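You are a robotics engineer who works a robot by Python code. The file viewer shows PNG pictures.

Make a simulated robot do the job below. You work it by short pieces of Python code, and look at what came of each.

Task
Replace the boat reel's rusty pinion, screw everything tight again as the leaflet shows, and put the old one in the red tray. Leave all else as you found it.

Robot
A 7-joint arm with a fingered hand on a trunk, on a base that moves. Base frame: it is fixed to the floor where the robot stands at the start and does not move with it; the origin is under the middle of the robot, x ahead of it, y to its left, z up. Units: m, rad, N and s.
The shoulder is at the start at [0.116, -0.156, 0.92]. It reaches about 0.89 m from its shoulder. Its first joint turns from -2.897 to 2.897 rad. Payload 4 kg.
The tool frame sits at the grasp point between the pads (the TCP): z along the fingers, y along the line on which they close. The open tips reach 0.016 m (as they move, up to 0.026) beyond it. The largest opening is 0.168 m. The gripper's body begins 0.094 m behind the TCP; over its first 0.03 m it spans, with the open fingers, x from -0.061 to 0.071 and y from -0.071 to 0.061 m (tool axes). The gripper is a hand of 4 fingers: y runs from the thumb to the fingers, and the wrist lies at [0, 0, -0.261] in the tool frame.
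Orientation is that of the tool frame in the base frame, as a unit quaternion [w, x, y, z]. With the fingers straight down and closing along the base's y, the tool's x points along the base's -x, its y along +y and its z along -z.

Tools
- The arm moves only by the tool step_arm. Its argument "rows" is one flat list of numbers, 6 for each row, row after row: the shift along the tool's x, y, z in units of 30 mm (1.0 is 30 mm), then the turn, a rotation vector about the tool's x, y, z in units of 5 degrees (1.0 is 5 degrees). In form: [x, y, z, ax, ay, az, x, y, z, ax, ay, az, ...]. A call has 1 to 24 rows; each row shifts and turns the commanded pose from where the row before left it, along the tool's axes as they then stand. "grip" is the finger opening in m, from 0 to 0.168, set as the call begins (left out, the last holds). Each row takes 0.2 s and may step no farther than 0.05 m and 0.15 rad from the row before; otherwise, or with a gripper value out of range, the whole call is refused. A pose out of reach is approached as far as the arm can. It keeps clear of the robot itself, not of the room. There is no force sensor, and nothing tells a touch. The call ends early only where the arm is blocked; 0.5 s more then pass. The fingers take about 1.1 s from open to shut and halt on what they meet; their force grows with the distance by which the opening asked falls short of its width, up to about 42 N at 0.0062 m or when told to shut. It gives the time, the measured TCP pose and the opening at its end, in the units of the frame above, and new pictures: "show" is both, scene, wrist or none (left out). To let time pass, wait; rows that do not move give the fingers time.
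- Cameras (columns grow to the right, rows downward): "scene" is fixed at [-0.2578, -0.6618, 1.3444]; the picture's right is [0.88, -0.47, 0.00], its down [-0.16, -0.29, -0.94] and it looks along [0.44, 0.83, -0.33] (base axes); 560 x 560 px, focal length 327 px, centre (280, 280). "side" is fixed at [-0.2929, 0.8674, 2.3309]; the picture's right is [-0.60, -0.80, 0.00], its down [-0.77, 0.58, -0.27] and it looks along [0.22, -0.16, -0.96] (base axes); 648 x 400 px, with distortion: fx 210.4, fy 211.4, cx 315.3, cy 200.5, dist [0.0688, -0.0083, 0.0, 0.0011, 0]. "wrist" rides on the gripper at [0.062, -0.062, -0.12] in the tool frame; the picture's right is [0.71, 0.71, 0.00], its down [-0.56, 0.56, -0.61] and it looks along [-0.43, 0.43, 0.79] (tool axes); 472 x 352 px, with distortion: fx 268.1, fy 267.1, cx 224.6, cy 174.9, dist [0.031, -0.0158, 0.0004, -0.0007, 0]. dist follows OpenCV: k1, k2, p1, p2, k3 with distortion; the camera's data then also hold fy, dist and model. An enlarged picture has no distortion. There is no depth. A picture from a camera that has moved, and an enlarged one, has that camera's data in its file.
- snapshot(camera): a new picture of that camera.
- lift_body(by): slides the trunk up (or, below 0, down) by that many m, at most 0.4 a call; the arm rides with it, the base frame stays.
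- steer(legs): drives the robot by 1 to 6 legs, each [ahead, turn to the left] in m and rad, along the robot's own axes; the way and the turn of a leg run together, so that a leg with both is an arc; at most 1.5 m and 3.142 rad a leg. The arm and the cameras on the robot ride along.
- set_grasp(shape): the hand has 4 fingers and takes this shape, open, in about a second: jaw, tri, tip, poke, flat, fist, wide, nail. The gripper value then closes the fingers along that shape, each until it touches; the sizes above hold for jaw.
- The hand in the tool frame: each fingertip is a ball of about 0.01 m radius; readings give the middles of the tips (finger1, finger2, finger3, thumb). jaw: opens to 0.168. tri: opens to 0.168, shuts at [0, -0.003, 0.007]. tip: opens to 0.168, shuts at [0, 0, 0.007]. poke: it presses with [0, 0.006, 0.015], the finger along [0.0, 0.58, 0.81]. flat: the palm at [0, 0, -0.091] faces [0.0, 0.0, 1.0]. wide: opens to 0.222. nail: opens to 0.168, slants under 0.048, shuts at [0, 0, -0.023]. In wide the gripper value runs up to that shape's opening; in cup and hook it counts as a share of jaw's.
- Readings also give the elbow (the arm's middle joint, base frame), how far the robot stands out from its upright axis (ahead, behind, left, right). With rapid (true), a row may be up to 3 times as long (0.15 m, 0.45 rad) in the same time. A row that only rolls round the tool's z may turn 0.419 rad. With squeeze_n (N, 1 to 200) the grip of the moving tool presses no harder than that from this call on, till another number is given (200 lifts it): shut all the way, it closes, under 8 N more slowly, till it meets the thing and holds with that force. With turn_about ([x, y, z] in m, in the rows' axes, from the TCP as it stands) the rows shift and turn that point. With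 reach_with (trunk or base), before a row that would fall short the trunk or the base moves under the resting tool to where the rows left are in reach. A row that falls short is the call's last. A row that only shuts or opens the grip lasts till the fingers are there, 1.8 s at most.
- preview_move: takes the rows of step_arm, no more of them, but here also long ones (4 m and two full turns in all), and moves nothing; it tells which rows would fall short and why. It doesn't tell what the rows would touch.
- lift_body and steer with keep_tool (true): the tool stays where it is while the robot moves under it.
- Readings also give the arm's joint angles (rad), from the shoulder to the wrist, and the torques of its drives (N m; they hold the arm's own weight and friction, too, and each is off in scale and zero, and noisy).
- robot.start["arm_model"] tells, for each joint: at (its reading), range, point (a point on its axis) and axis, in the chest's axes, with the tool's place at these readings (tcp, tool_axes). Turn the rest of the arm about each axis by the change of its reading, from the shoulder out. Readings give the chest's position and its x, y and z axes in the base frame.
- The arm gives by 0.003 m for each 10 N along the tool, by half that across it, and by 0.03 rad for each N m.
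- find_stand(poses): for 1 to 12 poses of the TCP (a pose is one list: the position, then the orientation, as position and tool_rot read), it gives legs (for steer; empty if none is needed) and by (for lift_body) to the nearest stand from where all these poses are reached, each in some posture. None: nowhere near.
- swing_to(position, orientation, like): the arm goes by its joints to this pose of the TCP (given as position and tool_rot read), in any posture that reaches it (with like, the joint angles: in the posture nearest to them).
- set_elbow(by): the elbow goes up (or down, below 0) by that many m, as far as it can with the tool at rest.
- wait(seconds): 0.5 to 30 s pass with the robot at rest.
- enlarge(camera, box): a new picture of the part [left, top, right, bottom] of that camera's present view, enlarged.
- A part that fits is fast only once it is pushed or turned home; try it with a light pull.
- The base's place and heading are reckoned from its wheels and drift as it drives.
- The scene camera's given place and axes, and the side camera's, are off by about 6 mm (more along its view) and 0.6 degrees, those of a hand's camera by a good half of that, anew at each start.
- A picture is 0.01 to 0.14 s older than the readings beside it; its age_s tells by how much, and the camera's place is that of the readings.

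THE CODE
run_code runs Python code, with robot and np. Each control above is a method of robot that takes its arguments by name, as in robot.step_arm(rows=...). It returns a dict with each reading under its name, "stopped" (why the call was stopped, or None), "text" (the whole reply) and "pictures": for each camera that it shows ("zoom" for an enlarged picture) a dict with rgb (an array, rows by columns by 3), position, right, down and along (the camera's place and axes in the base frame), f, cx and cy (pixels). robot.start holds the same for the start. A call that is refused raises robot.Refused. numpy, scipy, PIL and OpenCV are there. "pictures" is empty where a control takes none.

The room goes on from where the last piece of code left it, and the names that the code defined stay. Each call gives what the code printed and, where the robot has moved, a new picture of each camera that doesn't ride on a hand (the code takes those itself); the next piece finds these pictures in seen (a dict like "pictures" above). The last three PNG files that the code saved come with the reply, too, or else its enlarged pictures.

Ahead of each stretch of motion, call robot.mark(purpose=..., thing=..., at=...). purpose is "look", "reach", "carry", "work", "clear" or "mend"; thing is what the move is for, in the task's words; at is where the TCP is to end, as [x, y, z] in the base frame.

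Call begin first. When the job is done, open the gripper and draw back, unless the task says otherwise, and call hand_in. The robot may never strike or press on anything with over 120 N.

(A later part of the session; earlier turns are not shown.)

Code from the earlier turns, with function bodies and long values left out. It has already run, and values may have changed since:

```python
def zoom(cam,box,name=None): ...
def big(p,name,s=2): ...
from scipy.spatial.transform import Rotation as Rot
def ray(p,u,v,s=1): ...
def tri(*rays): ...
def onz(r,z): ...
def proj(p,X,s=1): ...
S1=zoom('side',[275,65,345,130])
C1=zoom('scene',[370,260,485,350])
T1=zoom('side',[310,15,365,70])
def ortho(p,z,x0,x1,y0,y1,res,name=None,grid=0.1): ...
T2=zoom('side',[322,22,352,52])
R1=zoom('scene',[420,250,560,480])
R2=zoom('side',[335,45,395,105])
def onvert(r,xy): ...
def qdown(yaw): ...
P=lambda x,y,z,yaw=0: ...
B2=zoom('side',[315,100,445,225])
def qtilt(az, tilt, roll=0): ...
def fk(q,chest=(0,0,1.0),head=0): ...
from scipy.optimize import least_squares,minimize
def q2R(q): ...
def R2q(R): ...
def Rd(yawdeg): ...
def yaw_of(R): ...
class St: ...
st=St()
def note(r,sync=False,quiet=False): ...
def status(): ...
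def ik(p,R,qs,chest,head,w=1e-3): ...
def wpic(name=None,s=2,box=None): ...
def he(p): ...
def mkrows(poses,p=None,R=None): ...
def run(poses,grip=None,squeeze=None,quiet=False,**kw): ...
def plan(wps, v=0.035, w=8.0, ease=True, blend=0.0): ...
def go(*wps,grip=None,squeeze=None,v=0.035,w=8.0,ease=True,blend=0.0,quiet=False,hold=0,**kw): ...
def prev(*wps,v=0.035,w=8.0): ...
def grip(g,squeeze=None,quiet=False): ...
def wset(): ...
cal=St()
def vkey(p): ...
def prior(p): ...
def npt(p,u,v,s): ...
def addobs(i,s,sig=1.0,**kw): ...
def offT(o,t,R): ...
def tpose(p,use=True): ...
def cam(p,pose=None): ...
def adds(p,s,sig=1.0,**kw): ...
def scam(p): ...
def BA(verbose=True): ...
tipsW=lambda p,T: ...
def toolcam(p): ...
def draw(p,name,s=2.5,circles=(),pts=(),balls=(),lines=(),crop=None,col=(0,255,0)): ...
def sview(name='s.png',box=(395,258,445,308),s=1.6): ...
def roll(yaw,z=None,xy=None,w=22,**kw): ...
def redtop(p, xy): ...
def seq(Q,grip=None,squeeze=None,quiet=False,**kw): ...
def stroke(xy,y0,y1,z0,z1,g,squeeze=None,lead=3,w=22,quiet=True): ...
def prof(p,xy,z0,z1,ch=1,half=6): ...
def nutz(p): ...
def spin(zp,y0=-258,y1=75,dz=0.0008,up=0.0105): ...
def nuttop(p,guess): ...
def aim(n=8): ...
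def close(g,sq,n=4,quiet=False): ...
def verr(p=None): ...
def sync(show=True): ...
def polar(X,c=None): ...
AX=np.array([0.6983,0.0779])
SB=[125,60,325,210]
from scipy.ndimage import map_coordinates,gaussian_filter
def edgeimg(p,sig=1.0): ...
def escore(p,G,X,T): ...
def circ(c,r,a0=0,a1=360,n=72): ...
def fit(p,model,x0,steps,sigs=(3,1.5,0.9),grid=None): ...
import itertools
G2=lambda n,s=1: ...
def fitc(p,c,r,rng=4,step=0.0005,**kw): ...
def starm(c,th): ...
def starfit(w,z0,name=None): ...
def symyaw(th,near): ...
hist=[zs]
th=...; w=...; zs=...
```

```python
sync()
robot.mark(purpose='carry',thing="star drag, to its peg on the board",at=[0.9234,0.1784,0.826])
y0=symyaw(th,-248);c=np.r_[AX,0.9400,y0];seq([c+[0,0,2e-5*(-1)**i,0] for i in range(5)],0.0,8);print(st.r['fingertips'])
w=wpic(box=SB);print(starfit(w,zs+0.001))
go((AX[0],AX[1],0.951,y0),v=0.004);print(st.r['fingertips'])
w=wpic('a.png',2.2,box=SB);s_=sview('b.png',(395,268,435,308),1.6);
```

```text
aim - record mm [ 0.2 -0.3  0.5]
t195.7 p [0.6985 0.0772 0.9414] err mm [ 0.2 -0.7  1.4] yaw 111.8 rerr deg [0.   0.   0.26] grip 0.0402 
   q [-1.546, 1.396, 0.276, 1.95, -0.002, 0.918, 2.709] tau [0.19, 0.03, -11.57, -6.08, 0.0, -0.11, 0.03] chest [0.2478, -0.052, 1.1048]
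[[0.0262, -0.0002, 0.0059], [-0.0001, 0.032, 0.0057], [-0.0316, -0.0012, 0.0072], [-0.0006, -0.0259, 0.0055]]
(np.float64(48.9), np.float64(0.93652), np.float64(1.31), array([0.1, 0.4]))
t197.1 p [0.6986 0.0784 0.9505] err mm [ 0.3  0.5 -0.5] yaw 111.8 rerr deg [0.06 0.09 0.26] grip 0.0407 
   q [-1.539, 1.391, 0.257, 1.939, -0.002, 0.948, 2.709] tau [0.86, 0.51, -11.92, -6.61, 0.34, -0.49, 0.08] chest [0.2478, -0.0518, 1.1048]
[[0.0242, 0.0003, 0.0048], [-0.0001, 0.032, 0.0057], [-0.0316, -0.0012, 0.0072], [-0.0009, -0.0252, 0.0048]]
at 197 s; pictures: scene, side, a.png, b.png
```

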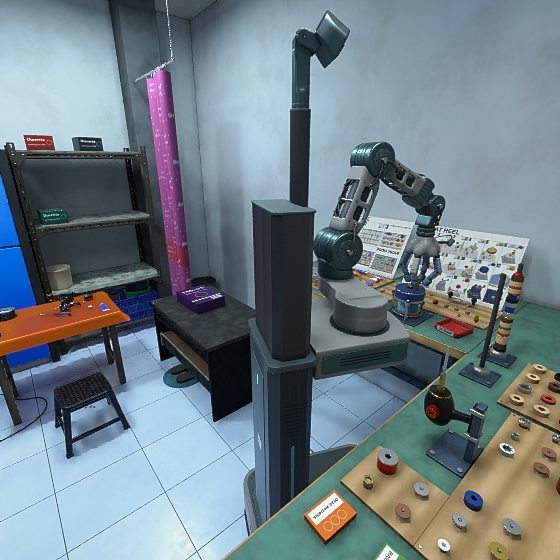

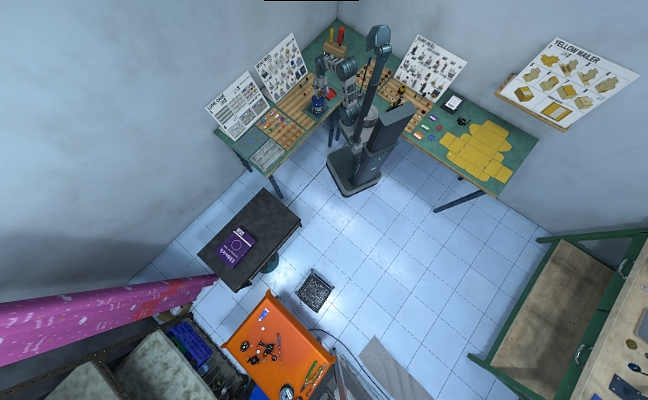

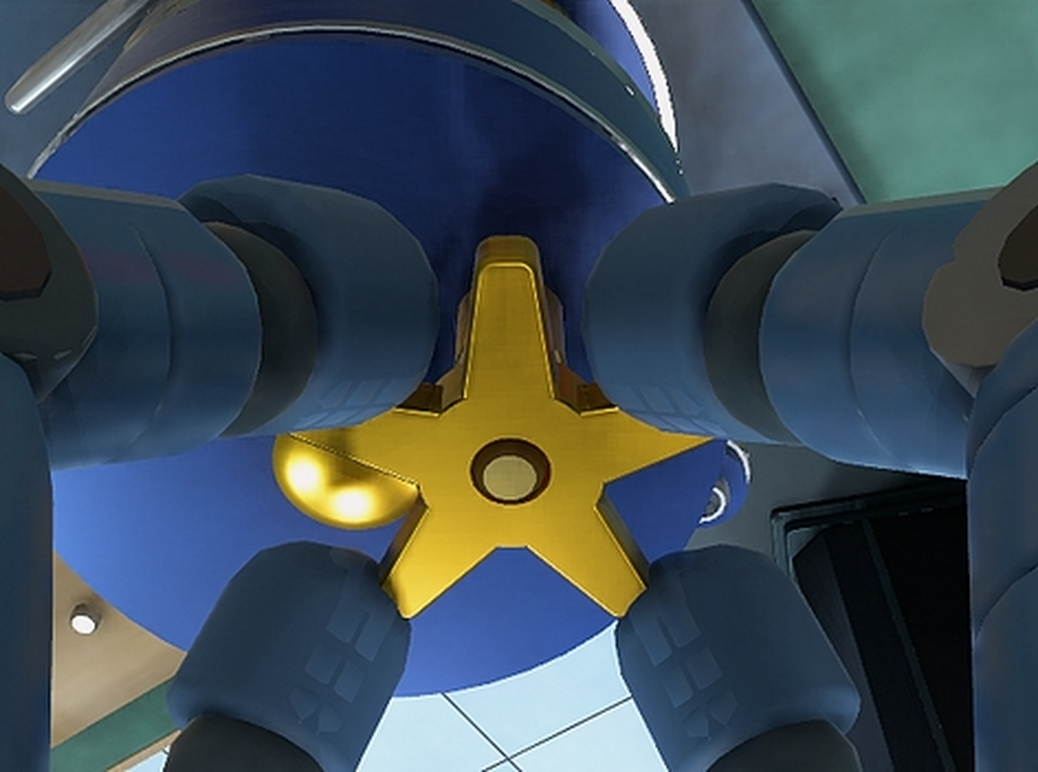

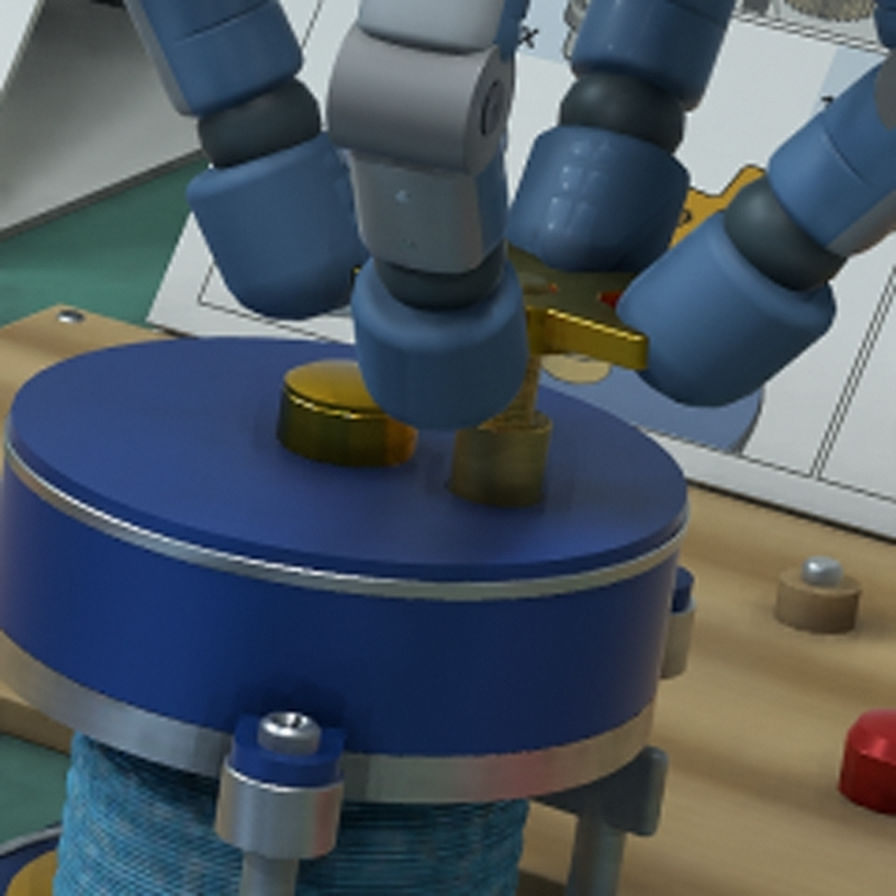

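```python
PS=cal.L['pegS'].copy();print(PS)
go((AX[0],AX[1],0.968,y0),v=0.008,quiet=True)
go((AX[0]+0.01,AX[1],0.988,y0+15),(0.82,0.125,0.985,-175),(PS[0]-0.008,PS[1]-0.003,0.90,-130),(PS[0],PS[1],0.86,-123),v=0.025,w=8.4,blend=0.5,quiet=True)
go((PS[0],PS[1],0.845,-123),v=0.006);sync();print(st.r['fingertips'])
w=wpic('a.png',2.5,box=[155,70,295,175]);print(w['id']);s_=sview('b.png',(415,270,455,310),1.6);
```

```text
[0.9231 0.1784 0.8197]
t203.8 p [0.924  0.18   0.8439] err mm [ 0.9  1.6 -1.1] yaw -123.0 rerr deg [-0.05  0.1  -0.03] grip 0.041 
   q [-0.97, 0.511, 1.044, 1.009, 0.0, 1.089, 0.829] tau [0.21, 0.14, -19.22, -6.27, -0.03, -0.03, 0.07] chest [0.2479, -0.052, 1.1048]
aim - record mm [-0.3  0.6 -0.6]
[[0.0267, -0.0001, 0.0064], [-0.0001, 0.032, 0.0057], [-0.0318, 0.0001, 0.0056], [0.0007, -0.0263, 0.0049]]
56
at 204 s; pictures: scene, side, a.png, b.png
```

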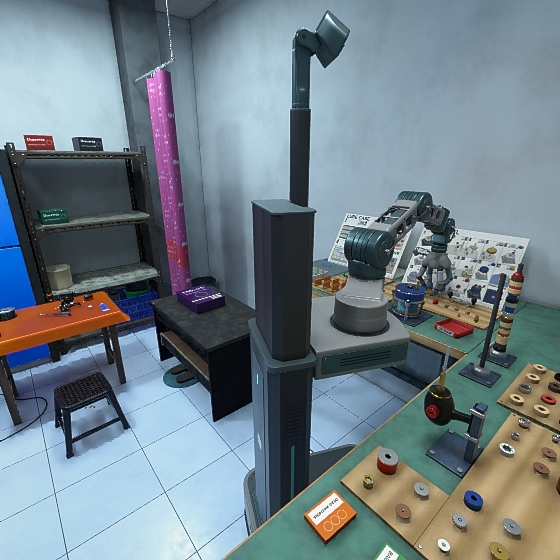

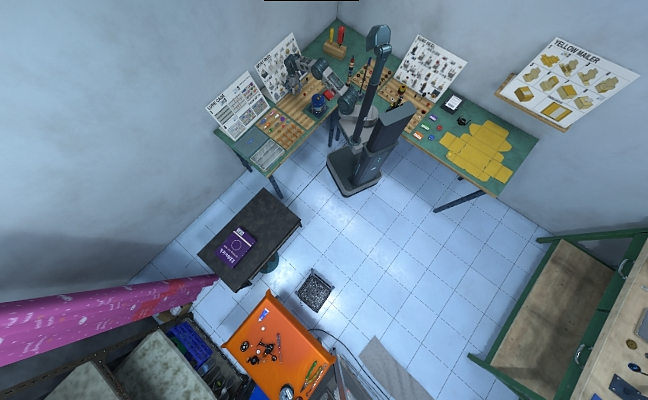

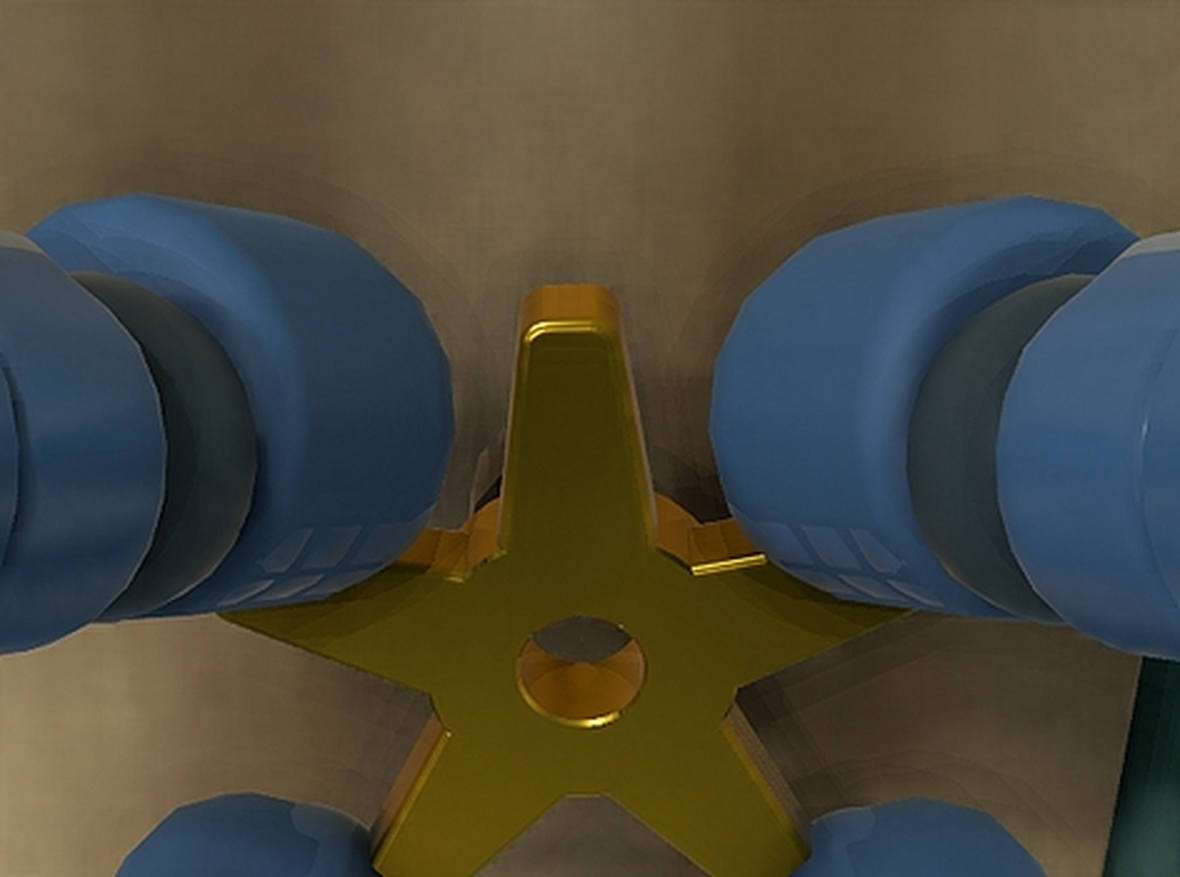

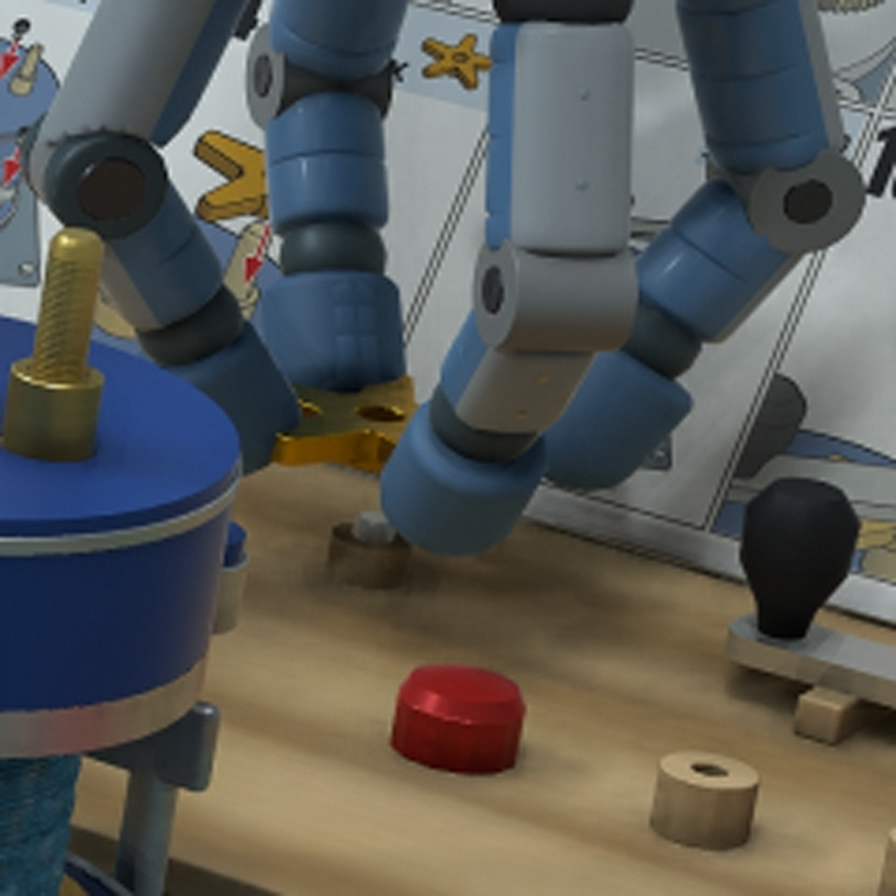

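```python
hh,e=tri(ray(cam(w),581,671,2.5),ray(s_,381,413,1.6));t,R=tpose(w);print(hh,e,'in tool',R.T@(hh-t),'TCP',t,'peg',PS,proj(s_,PS,1.6))
dxy=PS[:2]-hh[:2];print(dxy)
tg=st.p[:2]+0.8*dxy
go((tg[0],tg[1],0.834,-123),v=0.005)
w=wpic(box=[155,70,295,175]);draw(cam(w),'a.png',circles=[(PS,0.003)]);s_=sview('b.png',(415,270,455,310),1.6);
```

```text
[0.9235 0.1805 0.8404] [1.203238867071015e-05, 1.2032388670506672e-05] in tool [ 0.0007 -0.0007  0.0041] TCP [0.9237 0.1795 0.8446] peg [0.9231 0.1784 0.8197] [372.3155 518.4329]
[-0.0004 -0.0021]
t205.2 p [0.9227 0.1788 0.8342] err mm [0.1 1.5 0.2] yaw -123.0 rerr deg [-0.05  0.1  -0.03] grip 0.0407 
   q [-0.972, 0.518, 1.054, 1.025, 0.0, 1.061, 0.824] tau [0.97, -0.26, -18.68, -6.8, 0.06, 0.03, 0.02] chest [0.2479, -0.0519, 1.1048]
at 205 s; pictures: scene, side, a.png, b.png
```

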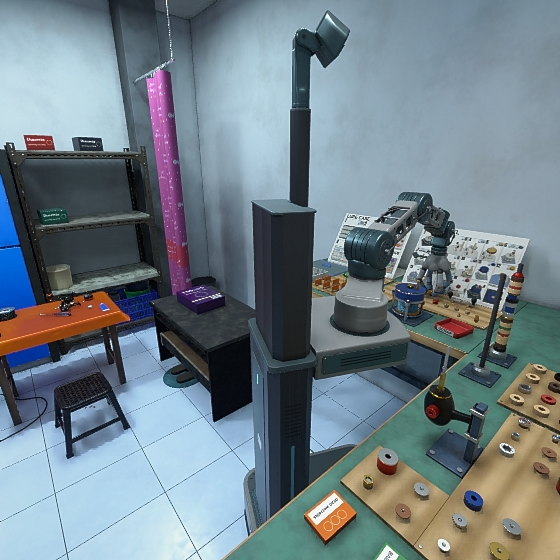

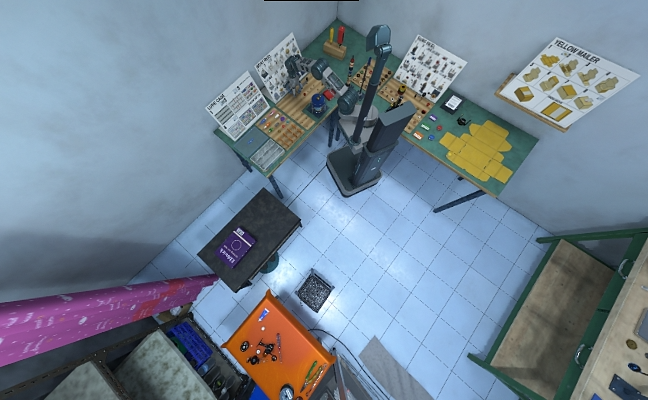

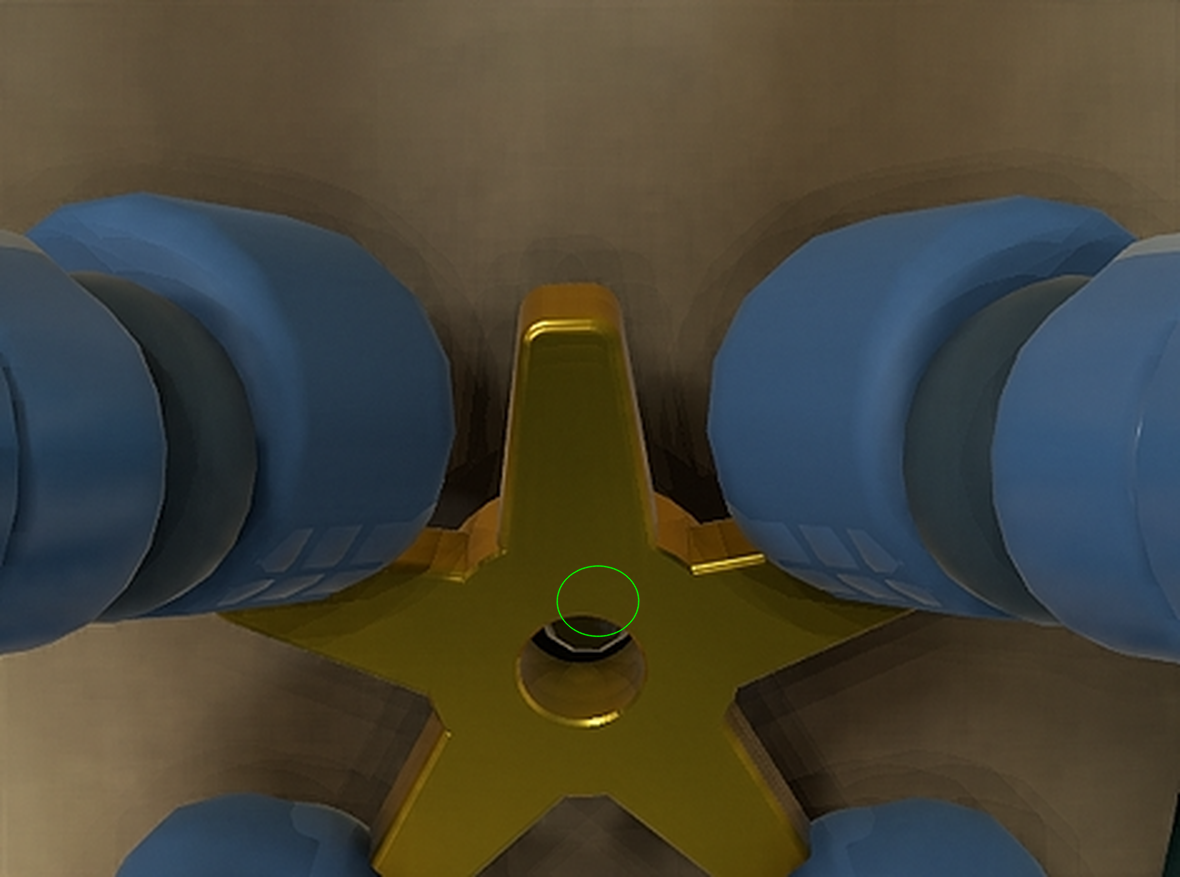

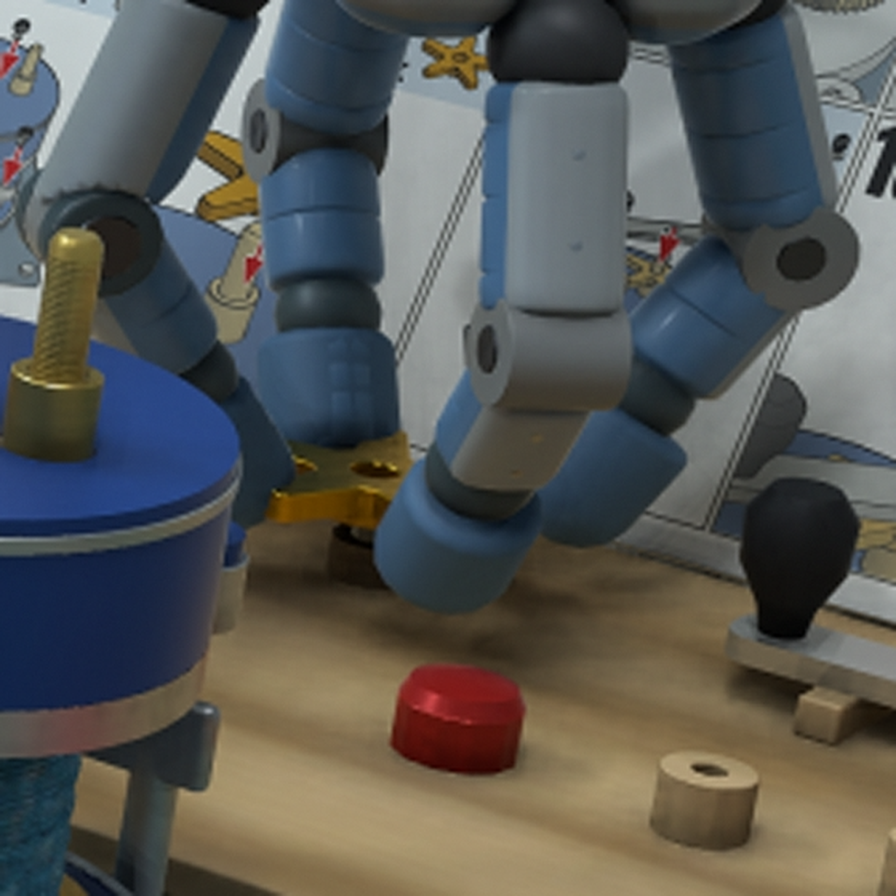

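```python
go((tg[0]+0.0002,tg[1]-0.0005,0.8255,-123),v=0.004)
w=wpic('a.png',2,box=[155,70,295,175])
robot.mark(purpose='clear',thing="star drag",at=[PS[0],PS[1],0.88])
close(0.062,None,n=3);st.starput=(st.p.copy(),st.yaw)
w=wpic('c.png',2,box=SB);s_=sview('b.png',(415,270,455,310),1.6);
```

```text
t206.5 p [0.9223 0.1772 0.8279] err mm [-0.5  0.4  2.4] yaw -122.9 rerr deg [-0.05 -0.16  0.13] grip 0.0411 
   q [-0.97, 0.518, 1.066, 1.028, 0.0, 1.047, 0.82] tau [1.61, 0.64, -15.57, -4.87, 0.3, -0.08, 0.05] chest [0.2463, -0.0523, 1.1053]
t208.1 p [0.9222 0.1757 0.8246] err mm [-0.6 -1.1 -0.9] yaw -122.9 rerr deg [0.   0.   0.13] grip 0.0588 
   q [-0.969, 0.518, 1.07, 1.03, 0.0, 1.042, 0.82] tau [1.01, 0.08, -18.54, -6.82, -0.1, 0.05, 0.09] chest [0.247, -0.0527, 1.106]
   tips [[0.0305, 0.0002, 0.0041], [-0.0002, 0.0351, 0.0048], [-0.0348, 0.0005, 0.0035], [-0.0003, -0.0352, 0.0049]]
at 208 s; pictures: scene, side, a.png, c.png, b.png
```

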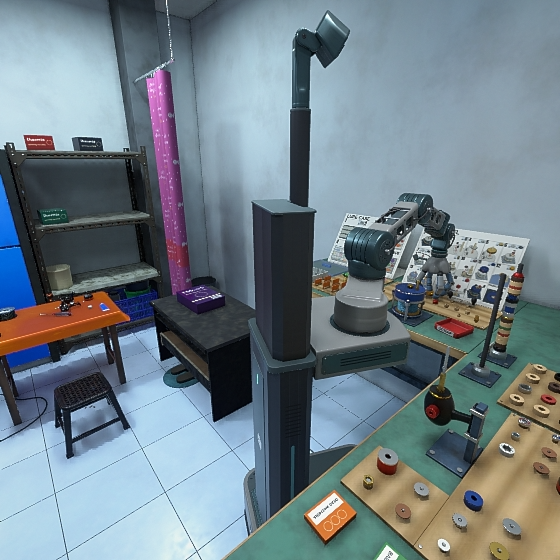

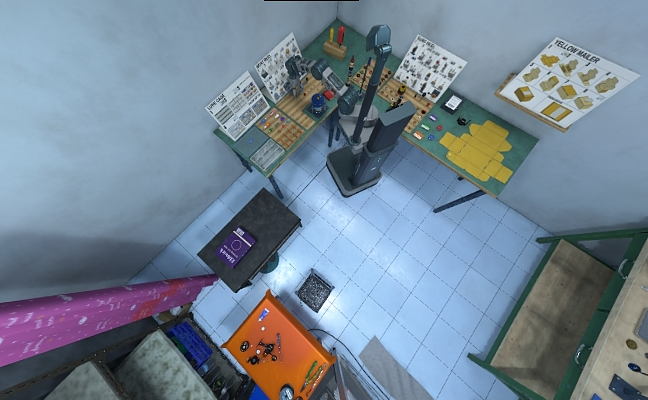

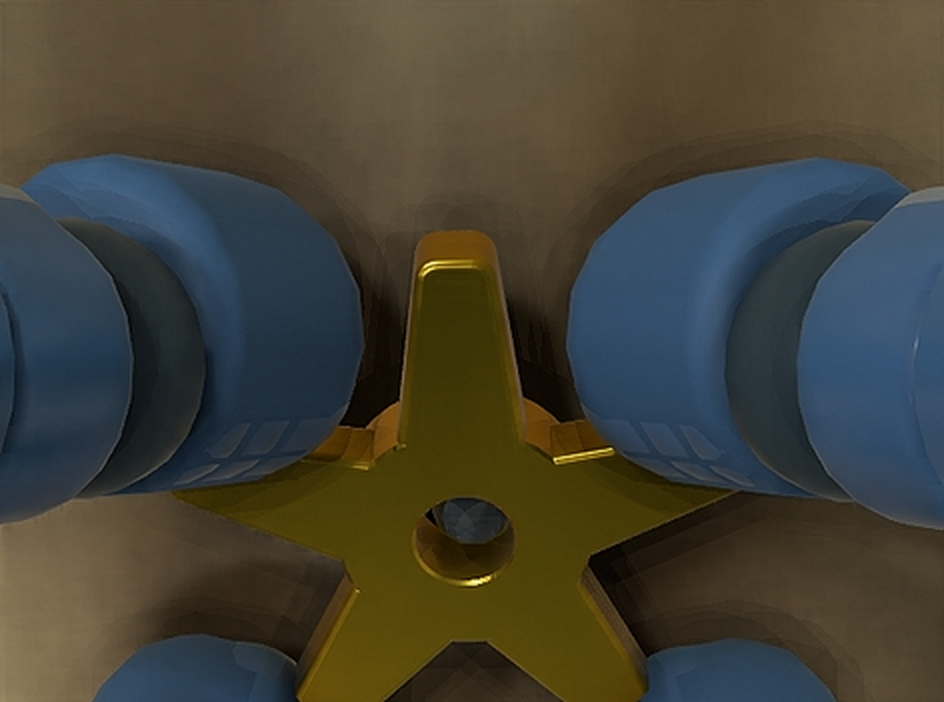

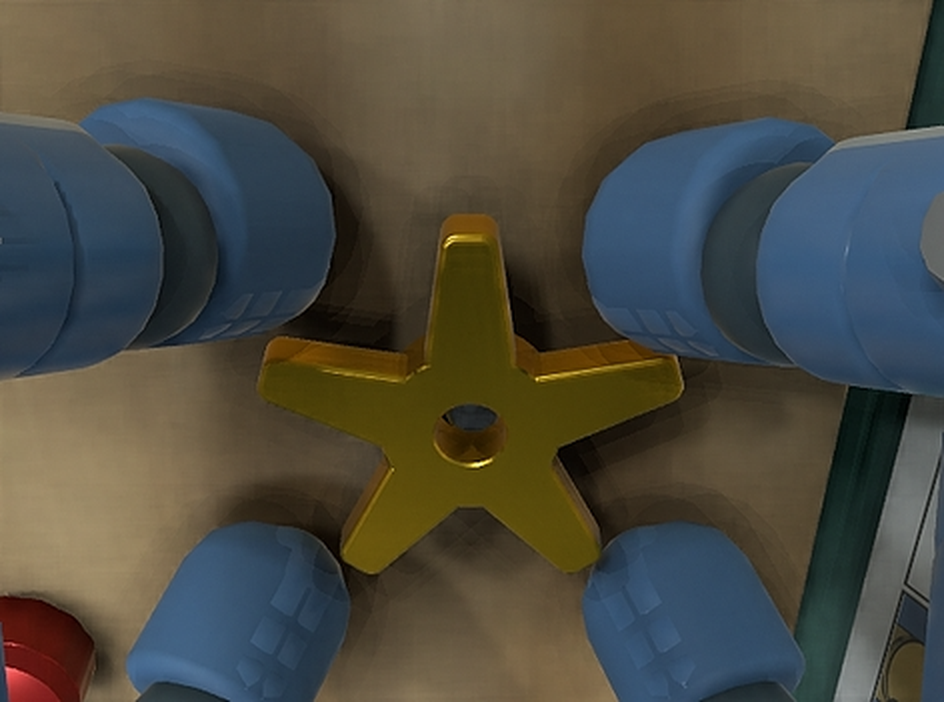

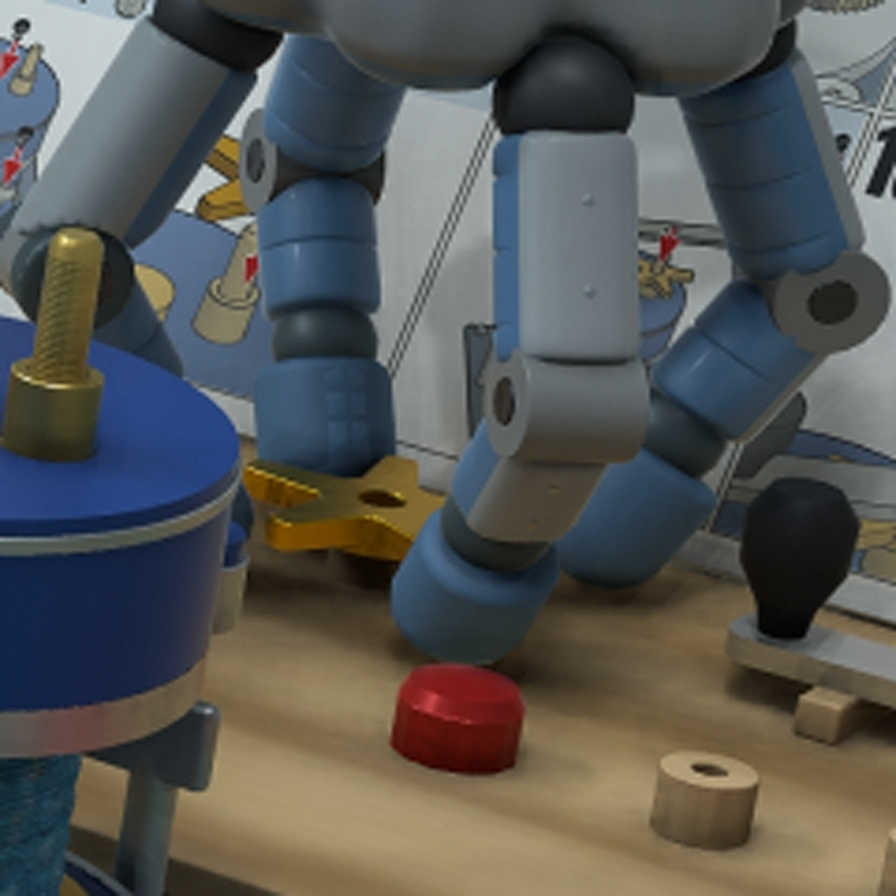

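```python
c=st.p.copy();seq([[c[0],c[1],z,-123] for z in (0.8275,0.829,0.832,0.838,0.85,0.865)]);print(st.r['fingertips'])
w=wpic('a.png',2,box=[145,35,305,155]);starseen=w;s_=sview('b.png',(415,270,455,310),1.6);
```

```text
t209.7 p [0.9215 0.177  0.8648] err mm [-1.3  0.2 -0.2] yaw -122.8 rerr deg [ 0.05 -0.1   0.23] grip 0.0627 
   q [-0.995, 0.548, 0.997, 1.014, 0.0, 1.129, 0.817] tau [1.1, -0.38, -18.53, -6.5, 0.06, 0.09, 0.04] chest [0.2474, -0.0527, 1.1026]
[[0.0394, -0.0004, 0.0065], [0.0009, 0.0399, 0.0072], [-0.0404, -0.0003, 0.0063], [0.0003, -0.0404, 0.0073]]
at 210 s; pictures: scene, side, a.png, b.png
```

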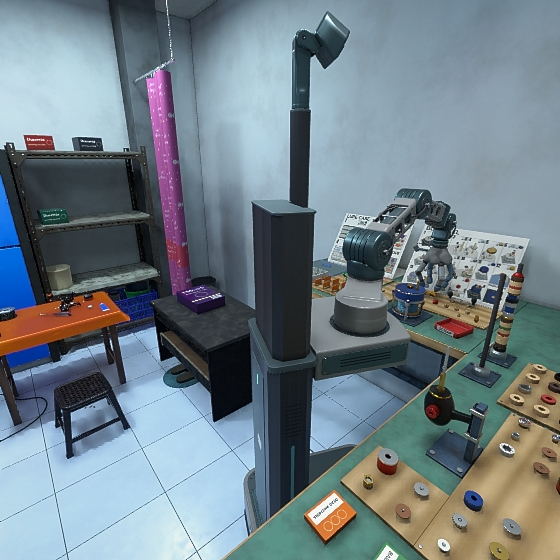

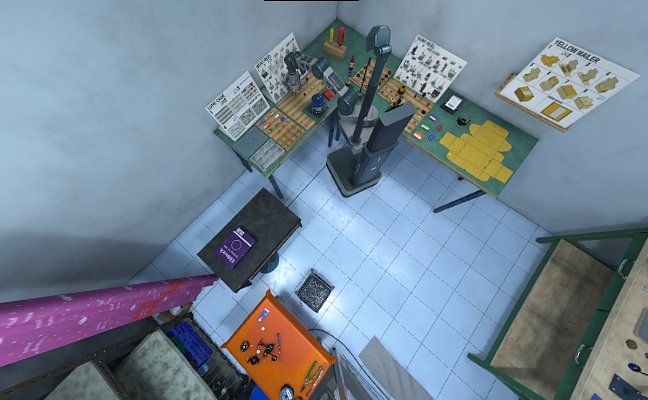

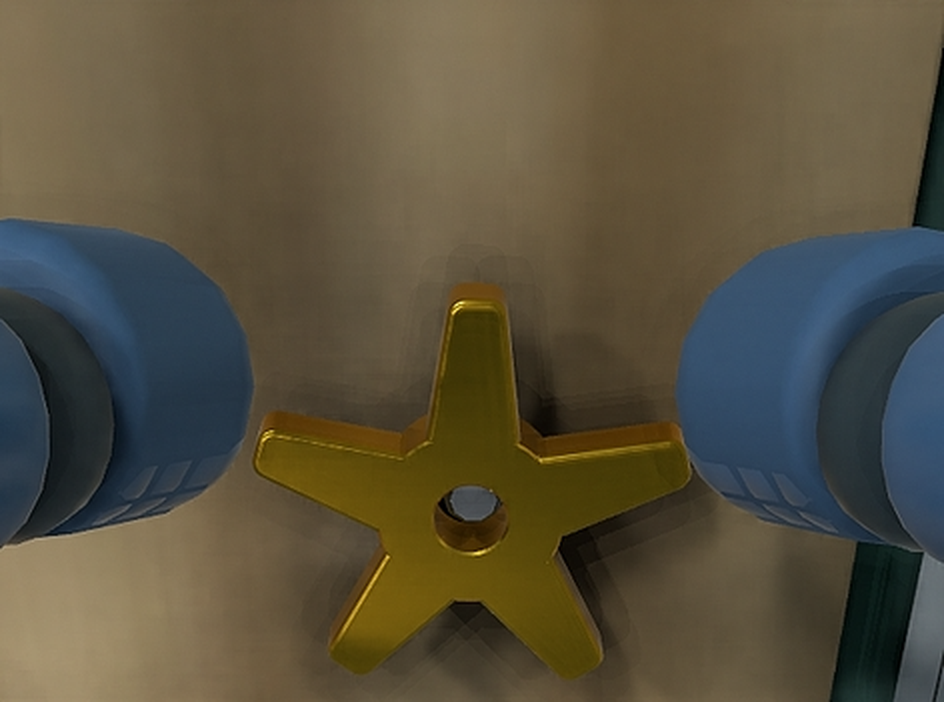

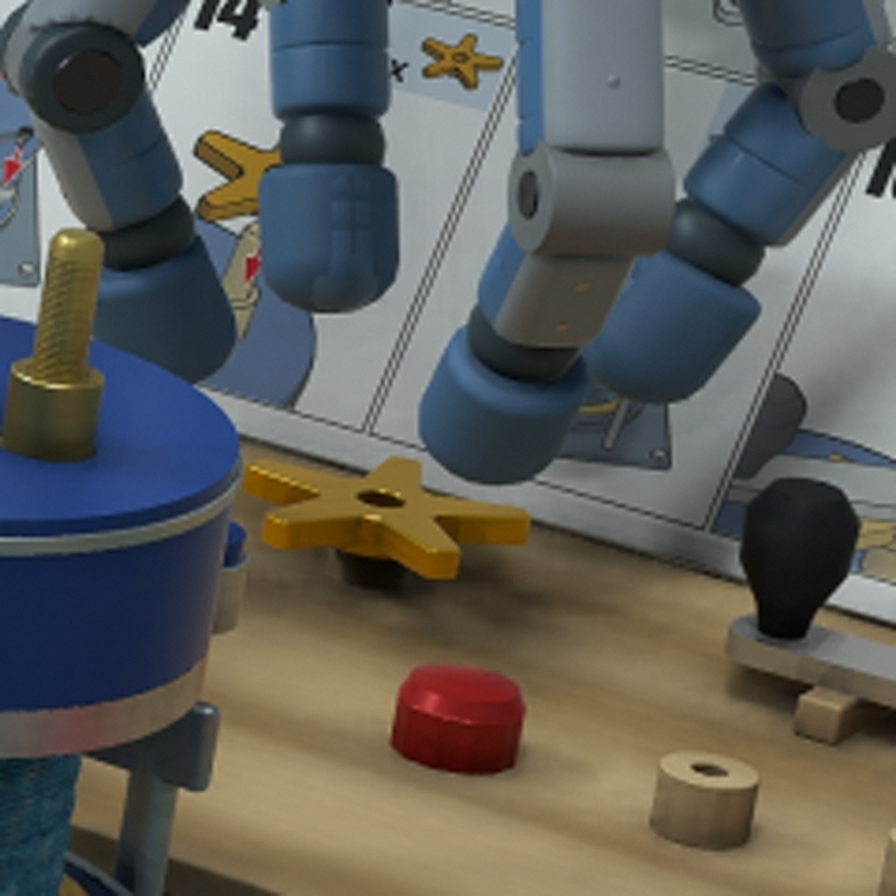

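```python
sd_pts={'knob1':(728,364),'scrA':(840,459),'scrB':(684,498),'boltFR':(875,513),'pinN':(800,213),'bs1':(854,233),'pegB':(744,285),'h3':(698,236),'h2':(660,272),'h1':(623,308),'pegS':(454,341),'pinCap':(531,410),'bs2':(651,92),'sp1':(525,505),'sp2':(475,551),'nut':(775,335)}
SD_t0=np.array(S1['position']);SD_R0=Rot.from_matrix(np.stack([S1['right'],S1['down'],S1['along']],1)).as_matrix()
def f(x):
    R=SD_R0@Rot.from_rotvec(x[3:]).as_matrix();r=[]
    for k,uv in sd_pts.items():
        c=(cal.L[k]-SD_t0-x[:3])@R;r+=list((c[:2]/c[2]-npt(S1,*uv,2))/0.0005)
    return np.r_[r,x[:3]/0.01,x[3:]/0.012]
s=least_squares(f,np.zeros(6));cal.dx=s.x;print(s.x,np.round(s.fun[:-6],1))
def dcam(p):
    q=dict(p);q['position']=SD_t0+cal.dx[:3];q['right'],q['down'],q['along']=(SD_R0@Rot.from_rotvec(cal.dx[3:]).as_matrix()).T;return q
print('table corner',tri(ray(dcam(S1),1098,370,2),ray(scam(C1),945,1033,2)))
ZT=0.8
b=onz(ray(dcam(T1),716,652,2),ZT);zt=onvert(ray(dcam(T1),729,543,2),b[:2])[2];print(b,zt)
yh=onz(ray(dcam(T2),471,583,2),zt);rh=onz(ray(dcam(T2),715,683,2),zt);print(yh,rh,onvert(ray(dcam(T2),500,170,2),yh[:2]),onvert(ray(dcam(T2),774,157,2),rh[:2]))
SAM=tri(ray(scam(R1),931,71,2),ray(dcam(R2),484,139,2));ROD=tri(ray(scam(R1),845,119,2),ray(dcam(R2),677,262,2));print(SAM,ROD)
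for k,uv in {'leg1':(334,297),'leg1L':(322,287),'leg1R':(345,287),'leg2':(381,258),'leg2R':(392,249)}.items(): print(k,onz(ray(dcam(B2),*uv,2),0))
B3=dcam(zoom('side',[315,105,395,195]));big(B3,'a.png',2);print(st.r['chest position'],st.r['chest axes'],st.r['robot x, y, heading'])
ortho(dcam(zoom('side',[300,90,420,210])),0.25,-0.1,0.9,-0.5,0.5,0.001,'b.png');
```

```text
[ 0.0018 -0.0021 -0.0008  0.0035 -0.0046  0.0042] [ 0.4 -0.4 -0.  -0.2 -0.6  1.6  0.1 -1.5  0.7  1.6  0.  -0.   0.2 -1.1  0.2 -0.3  0.5 -0.5  0.  -0.6 -1.2 -0.6 -0.5  0.1 -0.3  1.2  0.1 -0.8  0.6
  0.5 -0.1  0.8]
table corner (array([ 0.6504, -0.1671,  0.7995]), [0.00014147881827794614, 0.00014147881827798156])
[ 0.9558 -0.3707  0.8   ] 0.8689947193402818
[ 1.0949 -0.3453  0.869 ] [ 1.0172 -0.38    0.869 ] [ 1.0945 -0.3458  0.9941] [ 1.0166 -0.3806  1.0271]
(array([ 0.7008, -0.2266,  1.0904]), [0.0007923167984320335, 0.0007923167984316798]) (array([ 0.5732, -0.2529,  1.0916]), [0.0006898448041609655, 0.0006898448041608075])
leg1 [ 0.6793 -0.0792  0.    ]
leg1L [ 0.7101 -0.0742  0.    ]
leg1R [ 0.6833 -0.1093  0.    ]
leg2 [ 0.6904 -0.2037  0.    ]
leg2R [ 0.6928 -0.2329  0.    ]
[0.2474, -0.0527, 1.1026] [[0.9793, -0.2022, 0.0001], [0.2022, 0.9793, -0.0002], [0.0, 0.0002, 1.0]] [0.2494, -0.0541, -0.21]
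at 210 s; pictures: a.png, b.png
```

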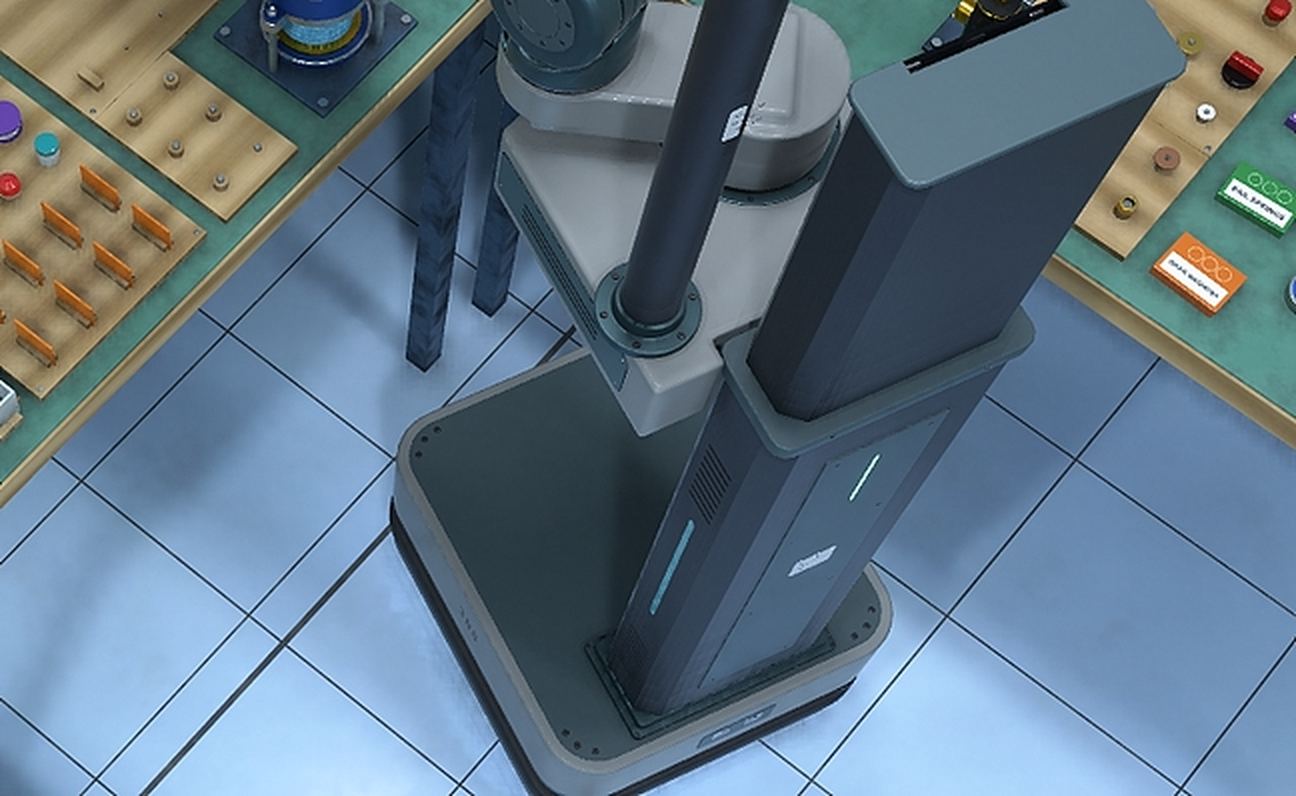

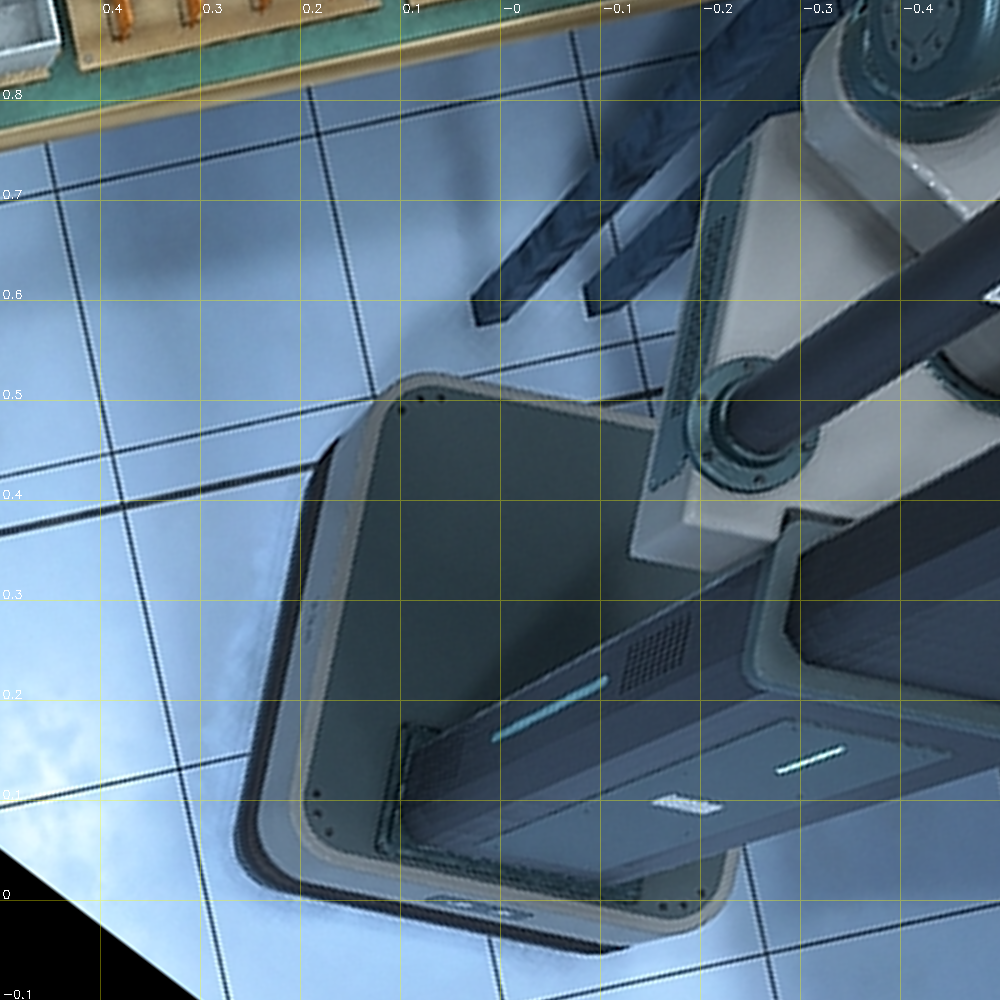

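```python
sync()
J1=np.array([0.247,-0.0527])+0.06*np.array([0.9793,-0.2022]);dv=np.array([np.cos(np.radians(-21.3)),np.sin(np.radians(-21.3))])
def prevto(poses):
    rows=mkrows(poses);return robot.preview_move(rows=[float(x) for x in rows.ravel()])['text']
for z in (0.94,1.0):
    for D in (0.66,0.675,0.69,0.70):
        m=J1+dv*0.6;e_=J1+dv*D
        print(z,D,prevto([(np.array([0.88,0.1,0.98]),Rd(-123)),(np.r_[m,1.0],Rd(-110)),(np.r_[e_,z],Rd(-110))]).split('fingertips')[0])
```

```text
aim - record mm [-0.2 -0.2  0.3]
0.94 0.66 every row is in reach

0.94 0.675 every row is in reach

0.94 0.69 every row is in reach

0.94 0.7 every row is in reach

1.0 0.66 every row is in reach

1.0 0.675 every row is in reach

1.0 0.69 every row is in reach

1.0 0.7 would fall short: row 3 (row 3: the arm can't take that pose from this posture; short by 0.008 m and 0.0 rad; no clear posture reaches the last pose from here; it does with the base 0.1 m ahead and 0.0 to the left; it does with the tool turned by [0.105, -0.244, 0.0] rad about the base axes; with reach_with the robot looks for a place from which the rows are in reach)
at 210 s; pictures: scene, side
```

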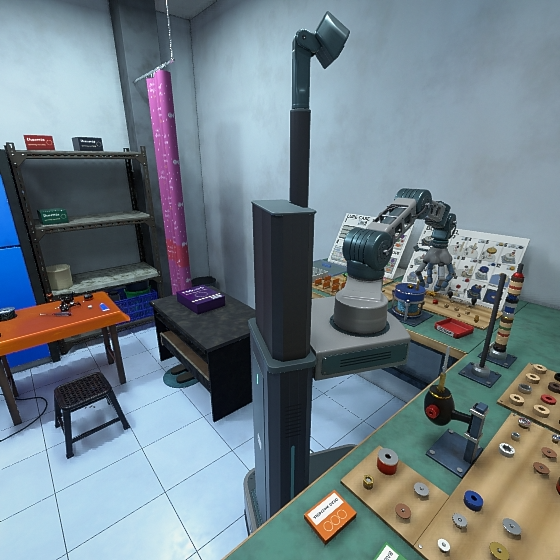

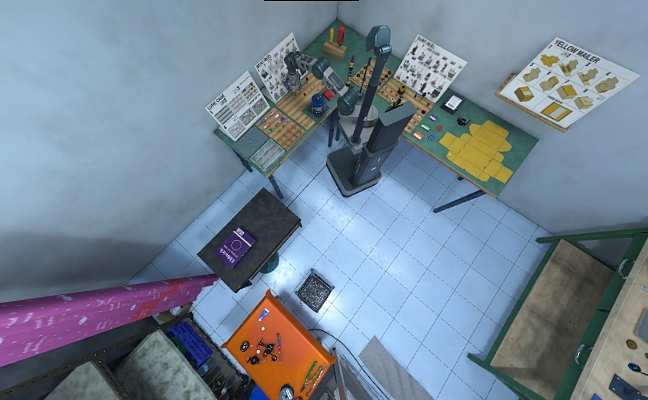

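```python
robot.mark(purpose='reach',thing="yellow hand screwdriver",at=[1.095,-0.345,0.945])
go((0.905,0.16,0.94,-123),(0.89,0.05,1.01,-118),(0.905,-0.15,1.025,-113),(0.916,-0.25,1.025,-111),grip=0.10,v=0.035,blend=0.6)
sync();w=wpic('a.png',2.5);print(w['id'])
```

```text
t213.3 p [ 0.9188 -0.2503  1.0233] err mm [ 2.8 -0.3 -1.7] yaw -110.6 rerr deg [0.03 0.16 0.38] grip 0.099 
   q [-0.394, 0.639, 0.791, 0.84, 0.012, 1.513, -0.099] tau [0.65, 0.57, -17.58, -6.77, 0.1, -0.07, 0.0] chest [0.2474, -0.0515, 1.1065]
aim - record mm [ 2.4 -0.3  0. ]
61
at 213 s; pictures: scene, side, a.png
```

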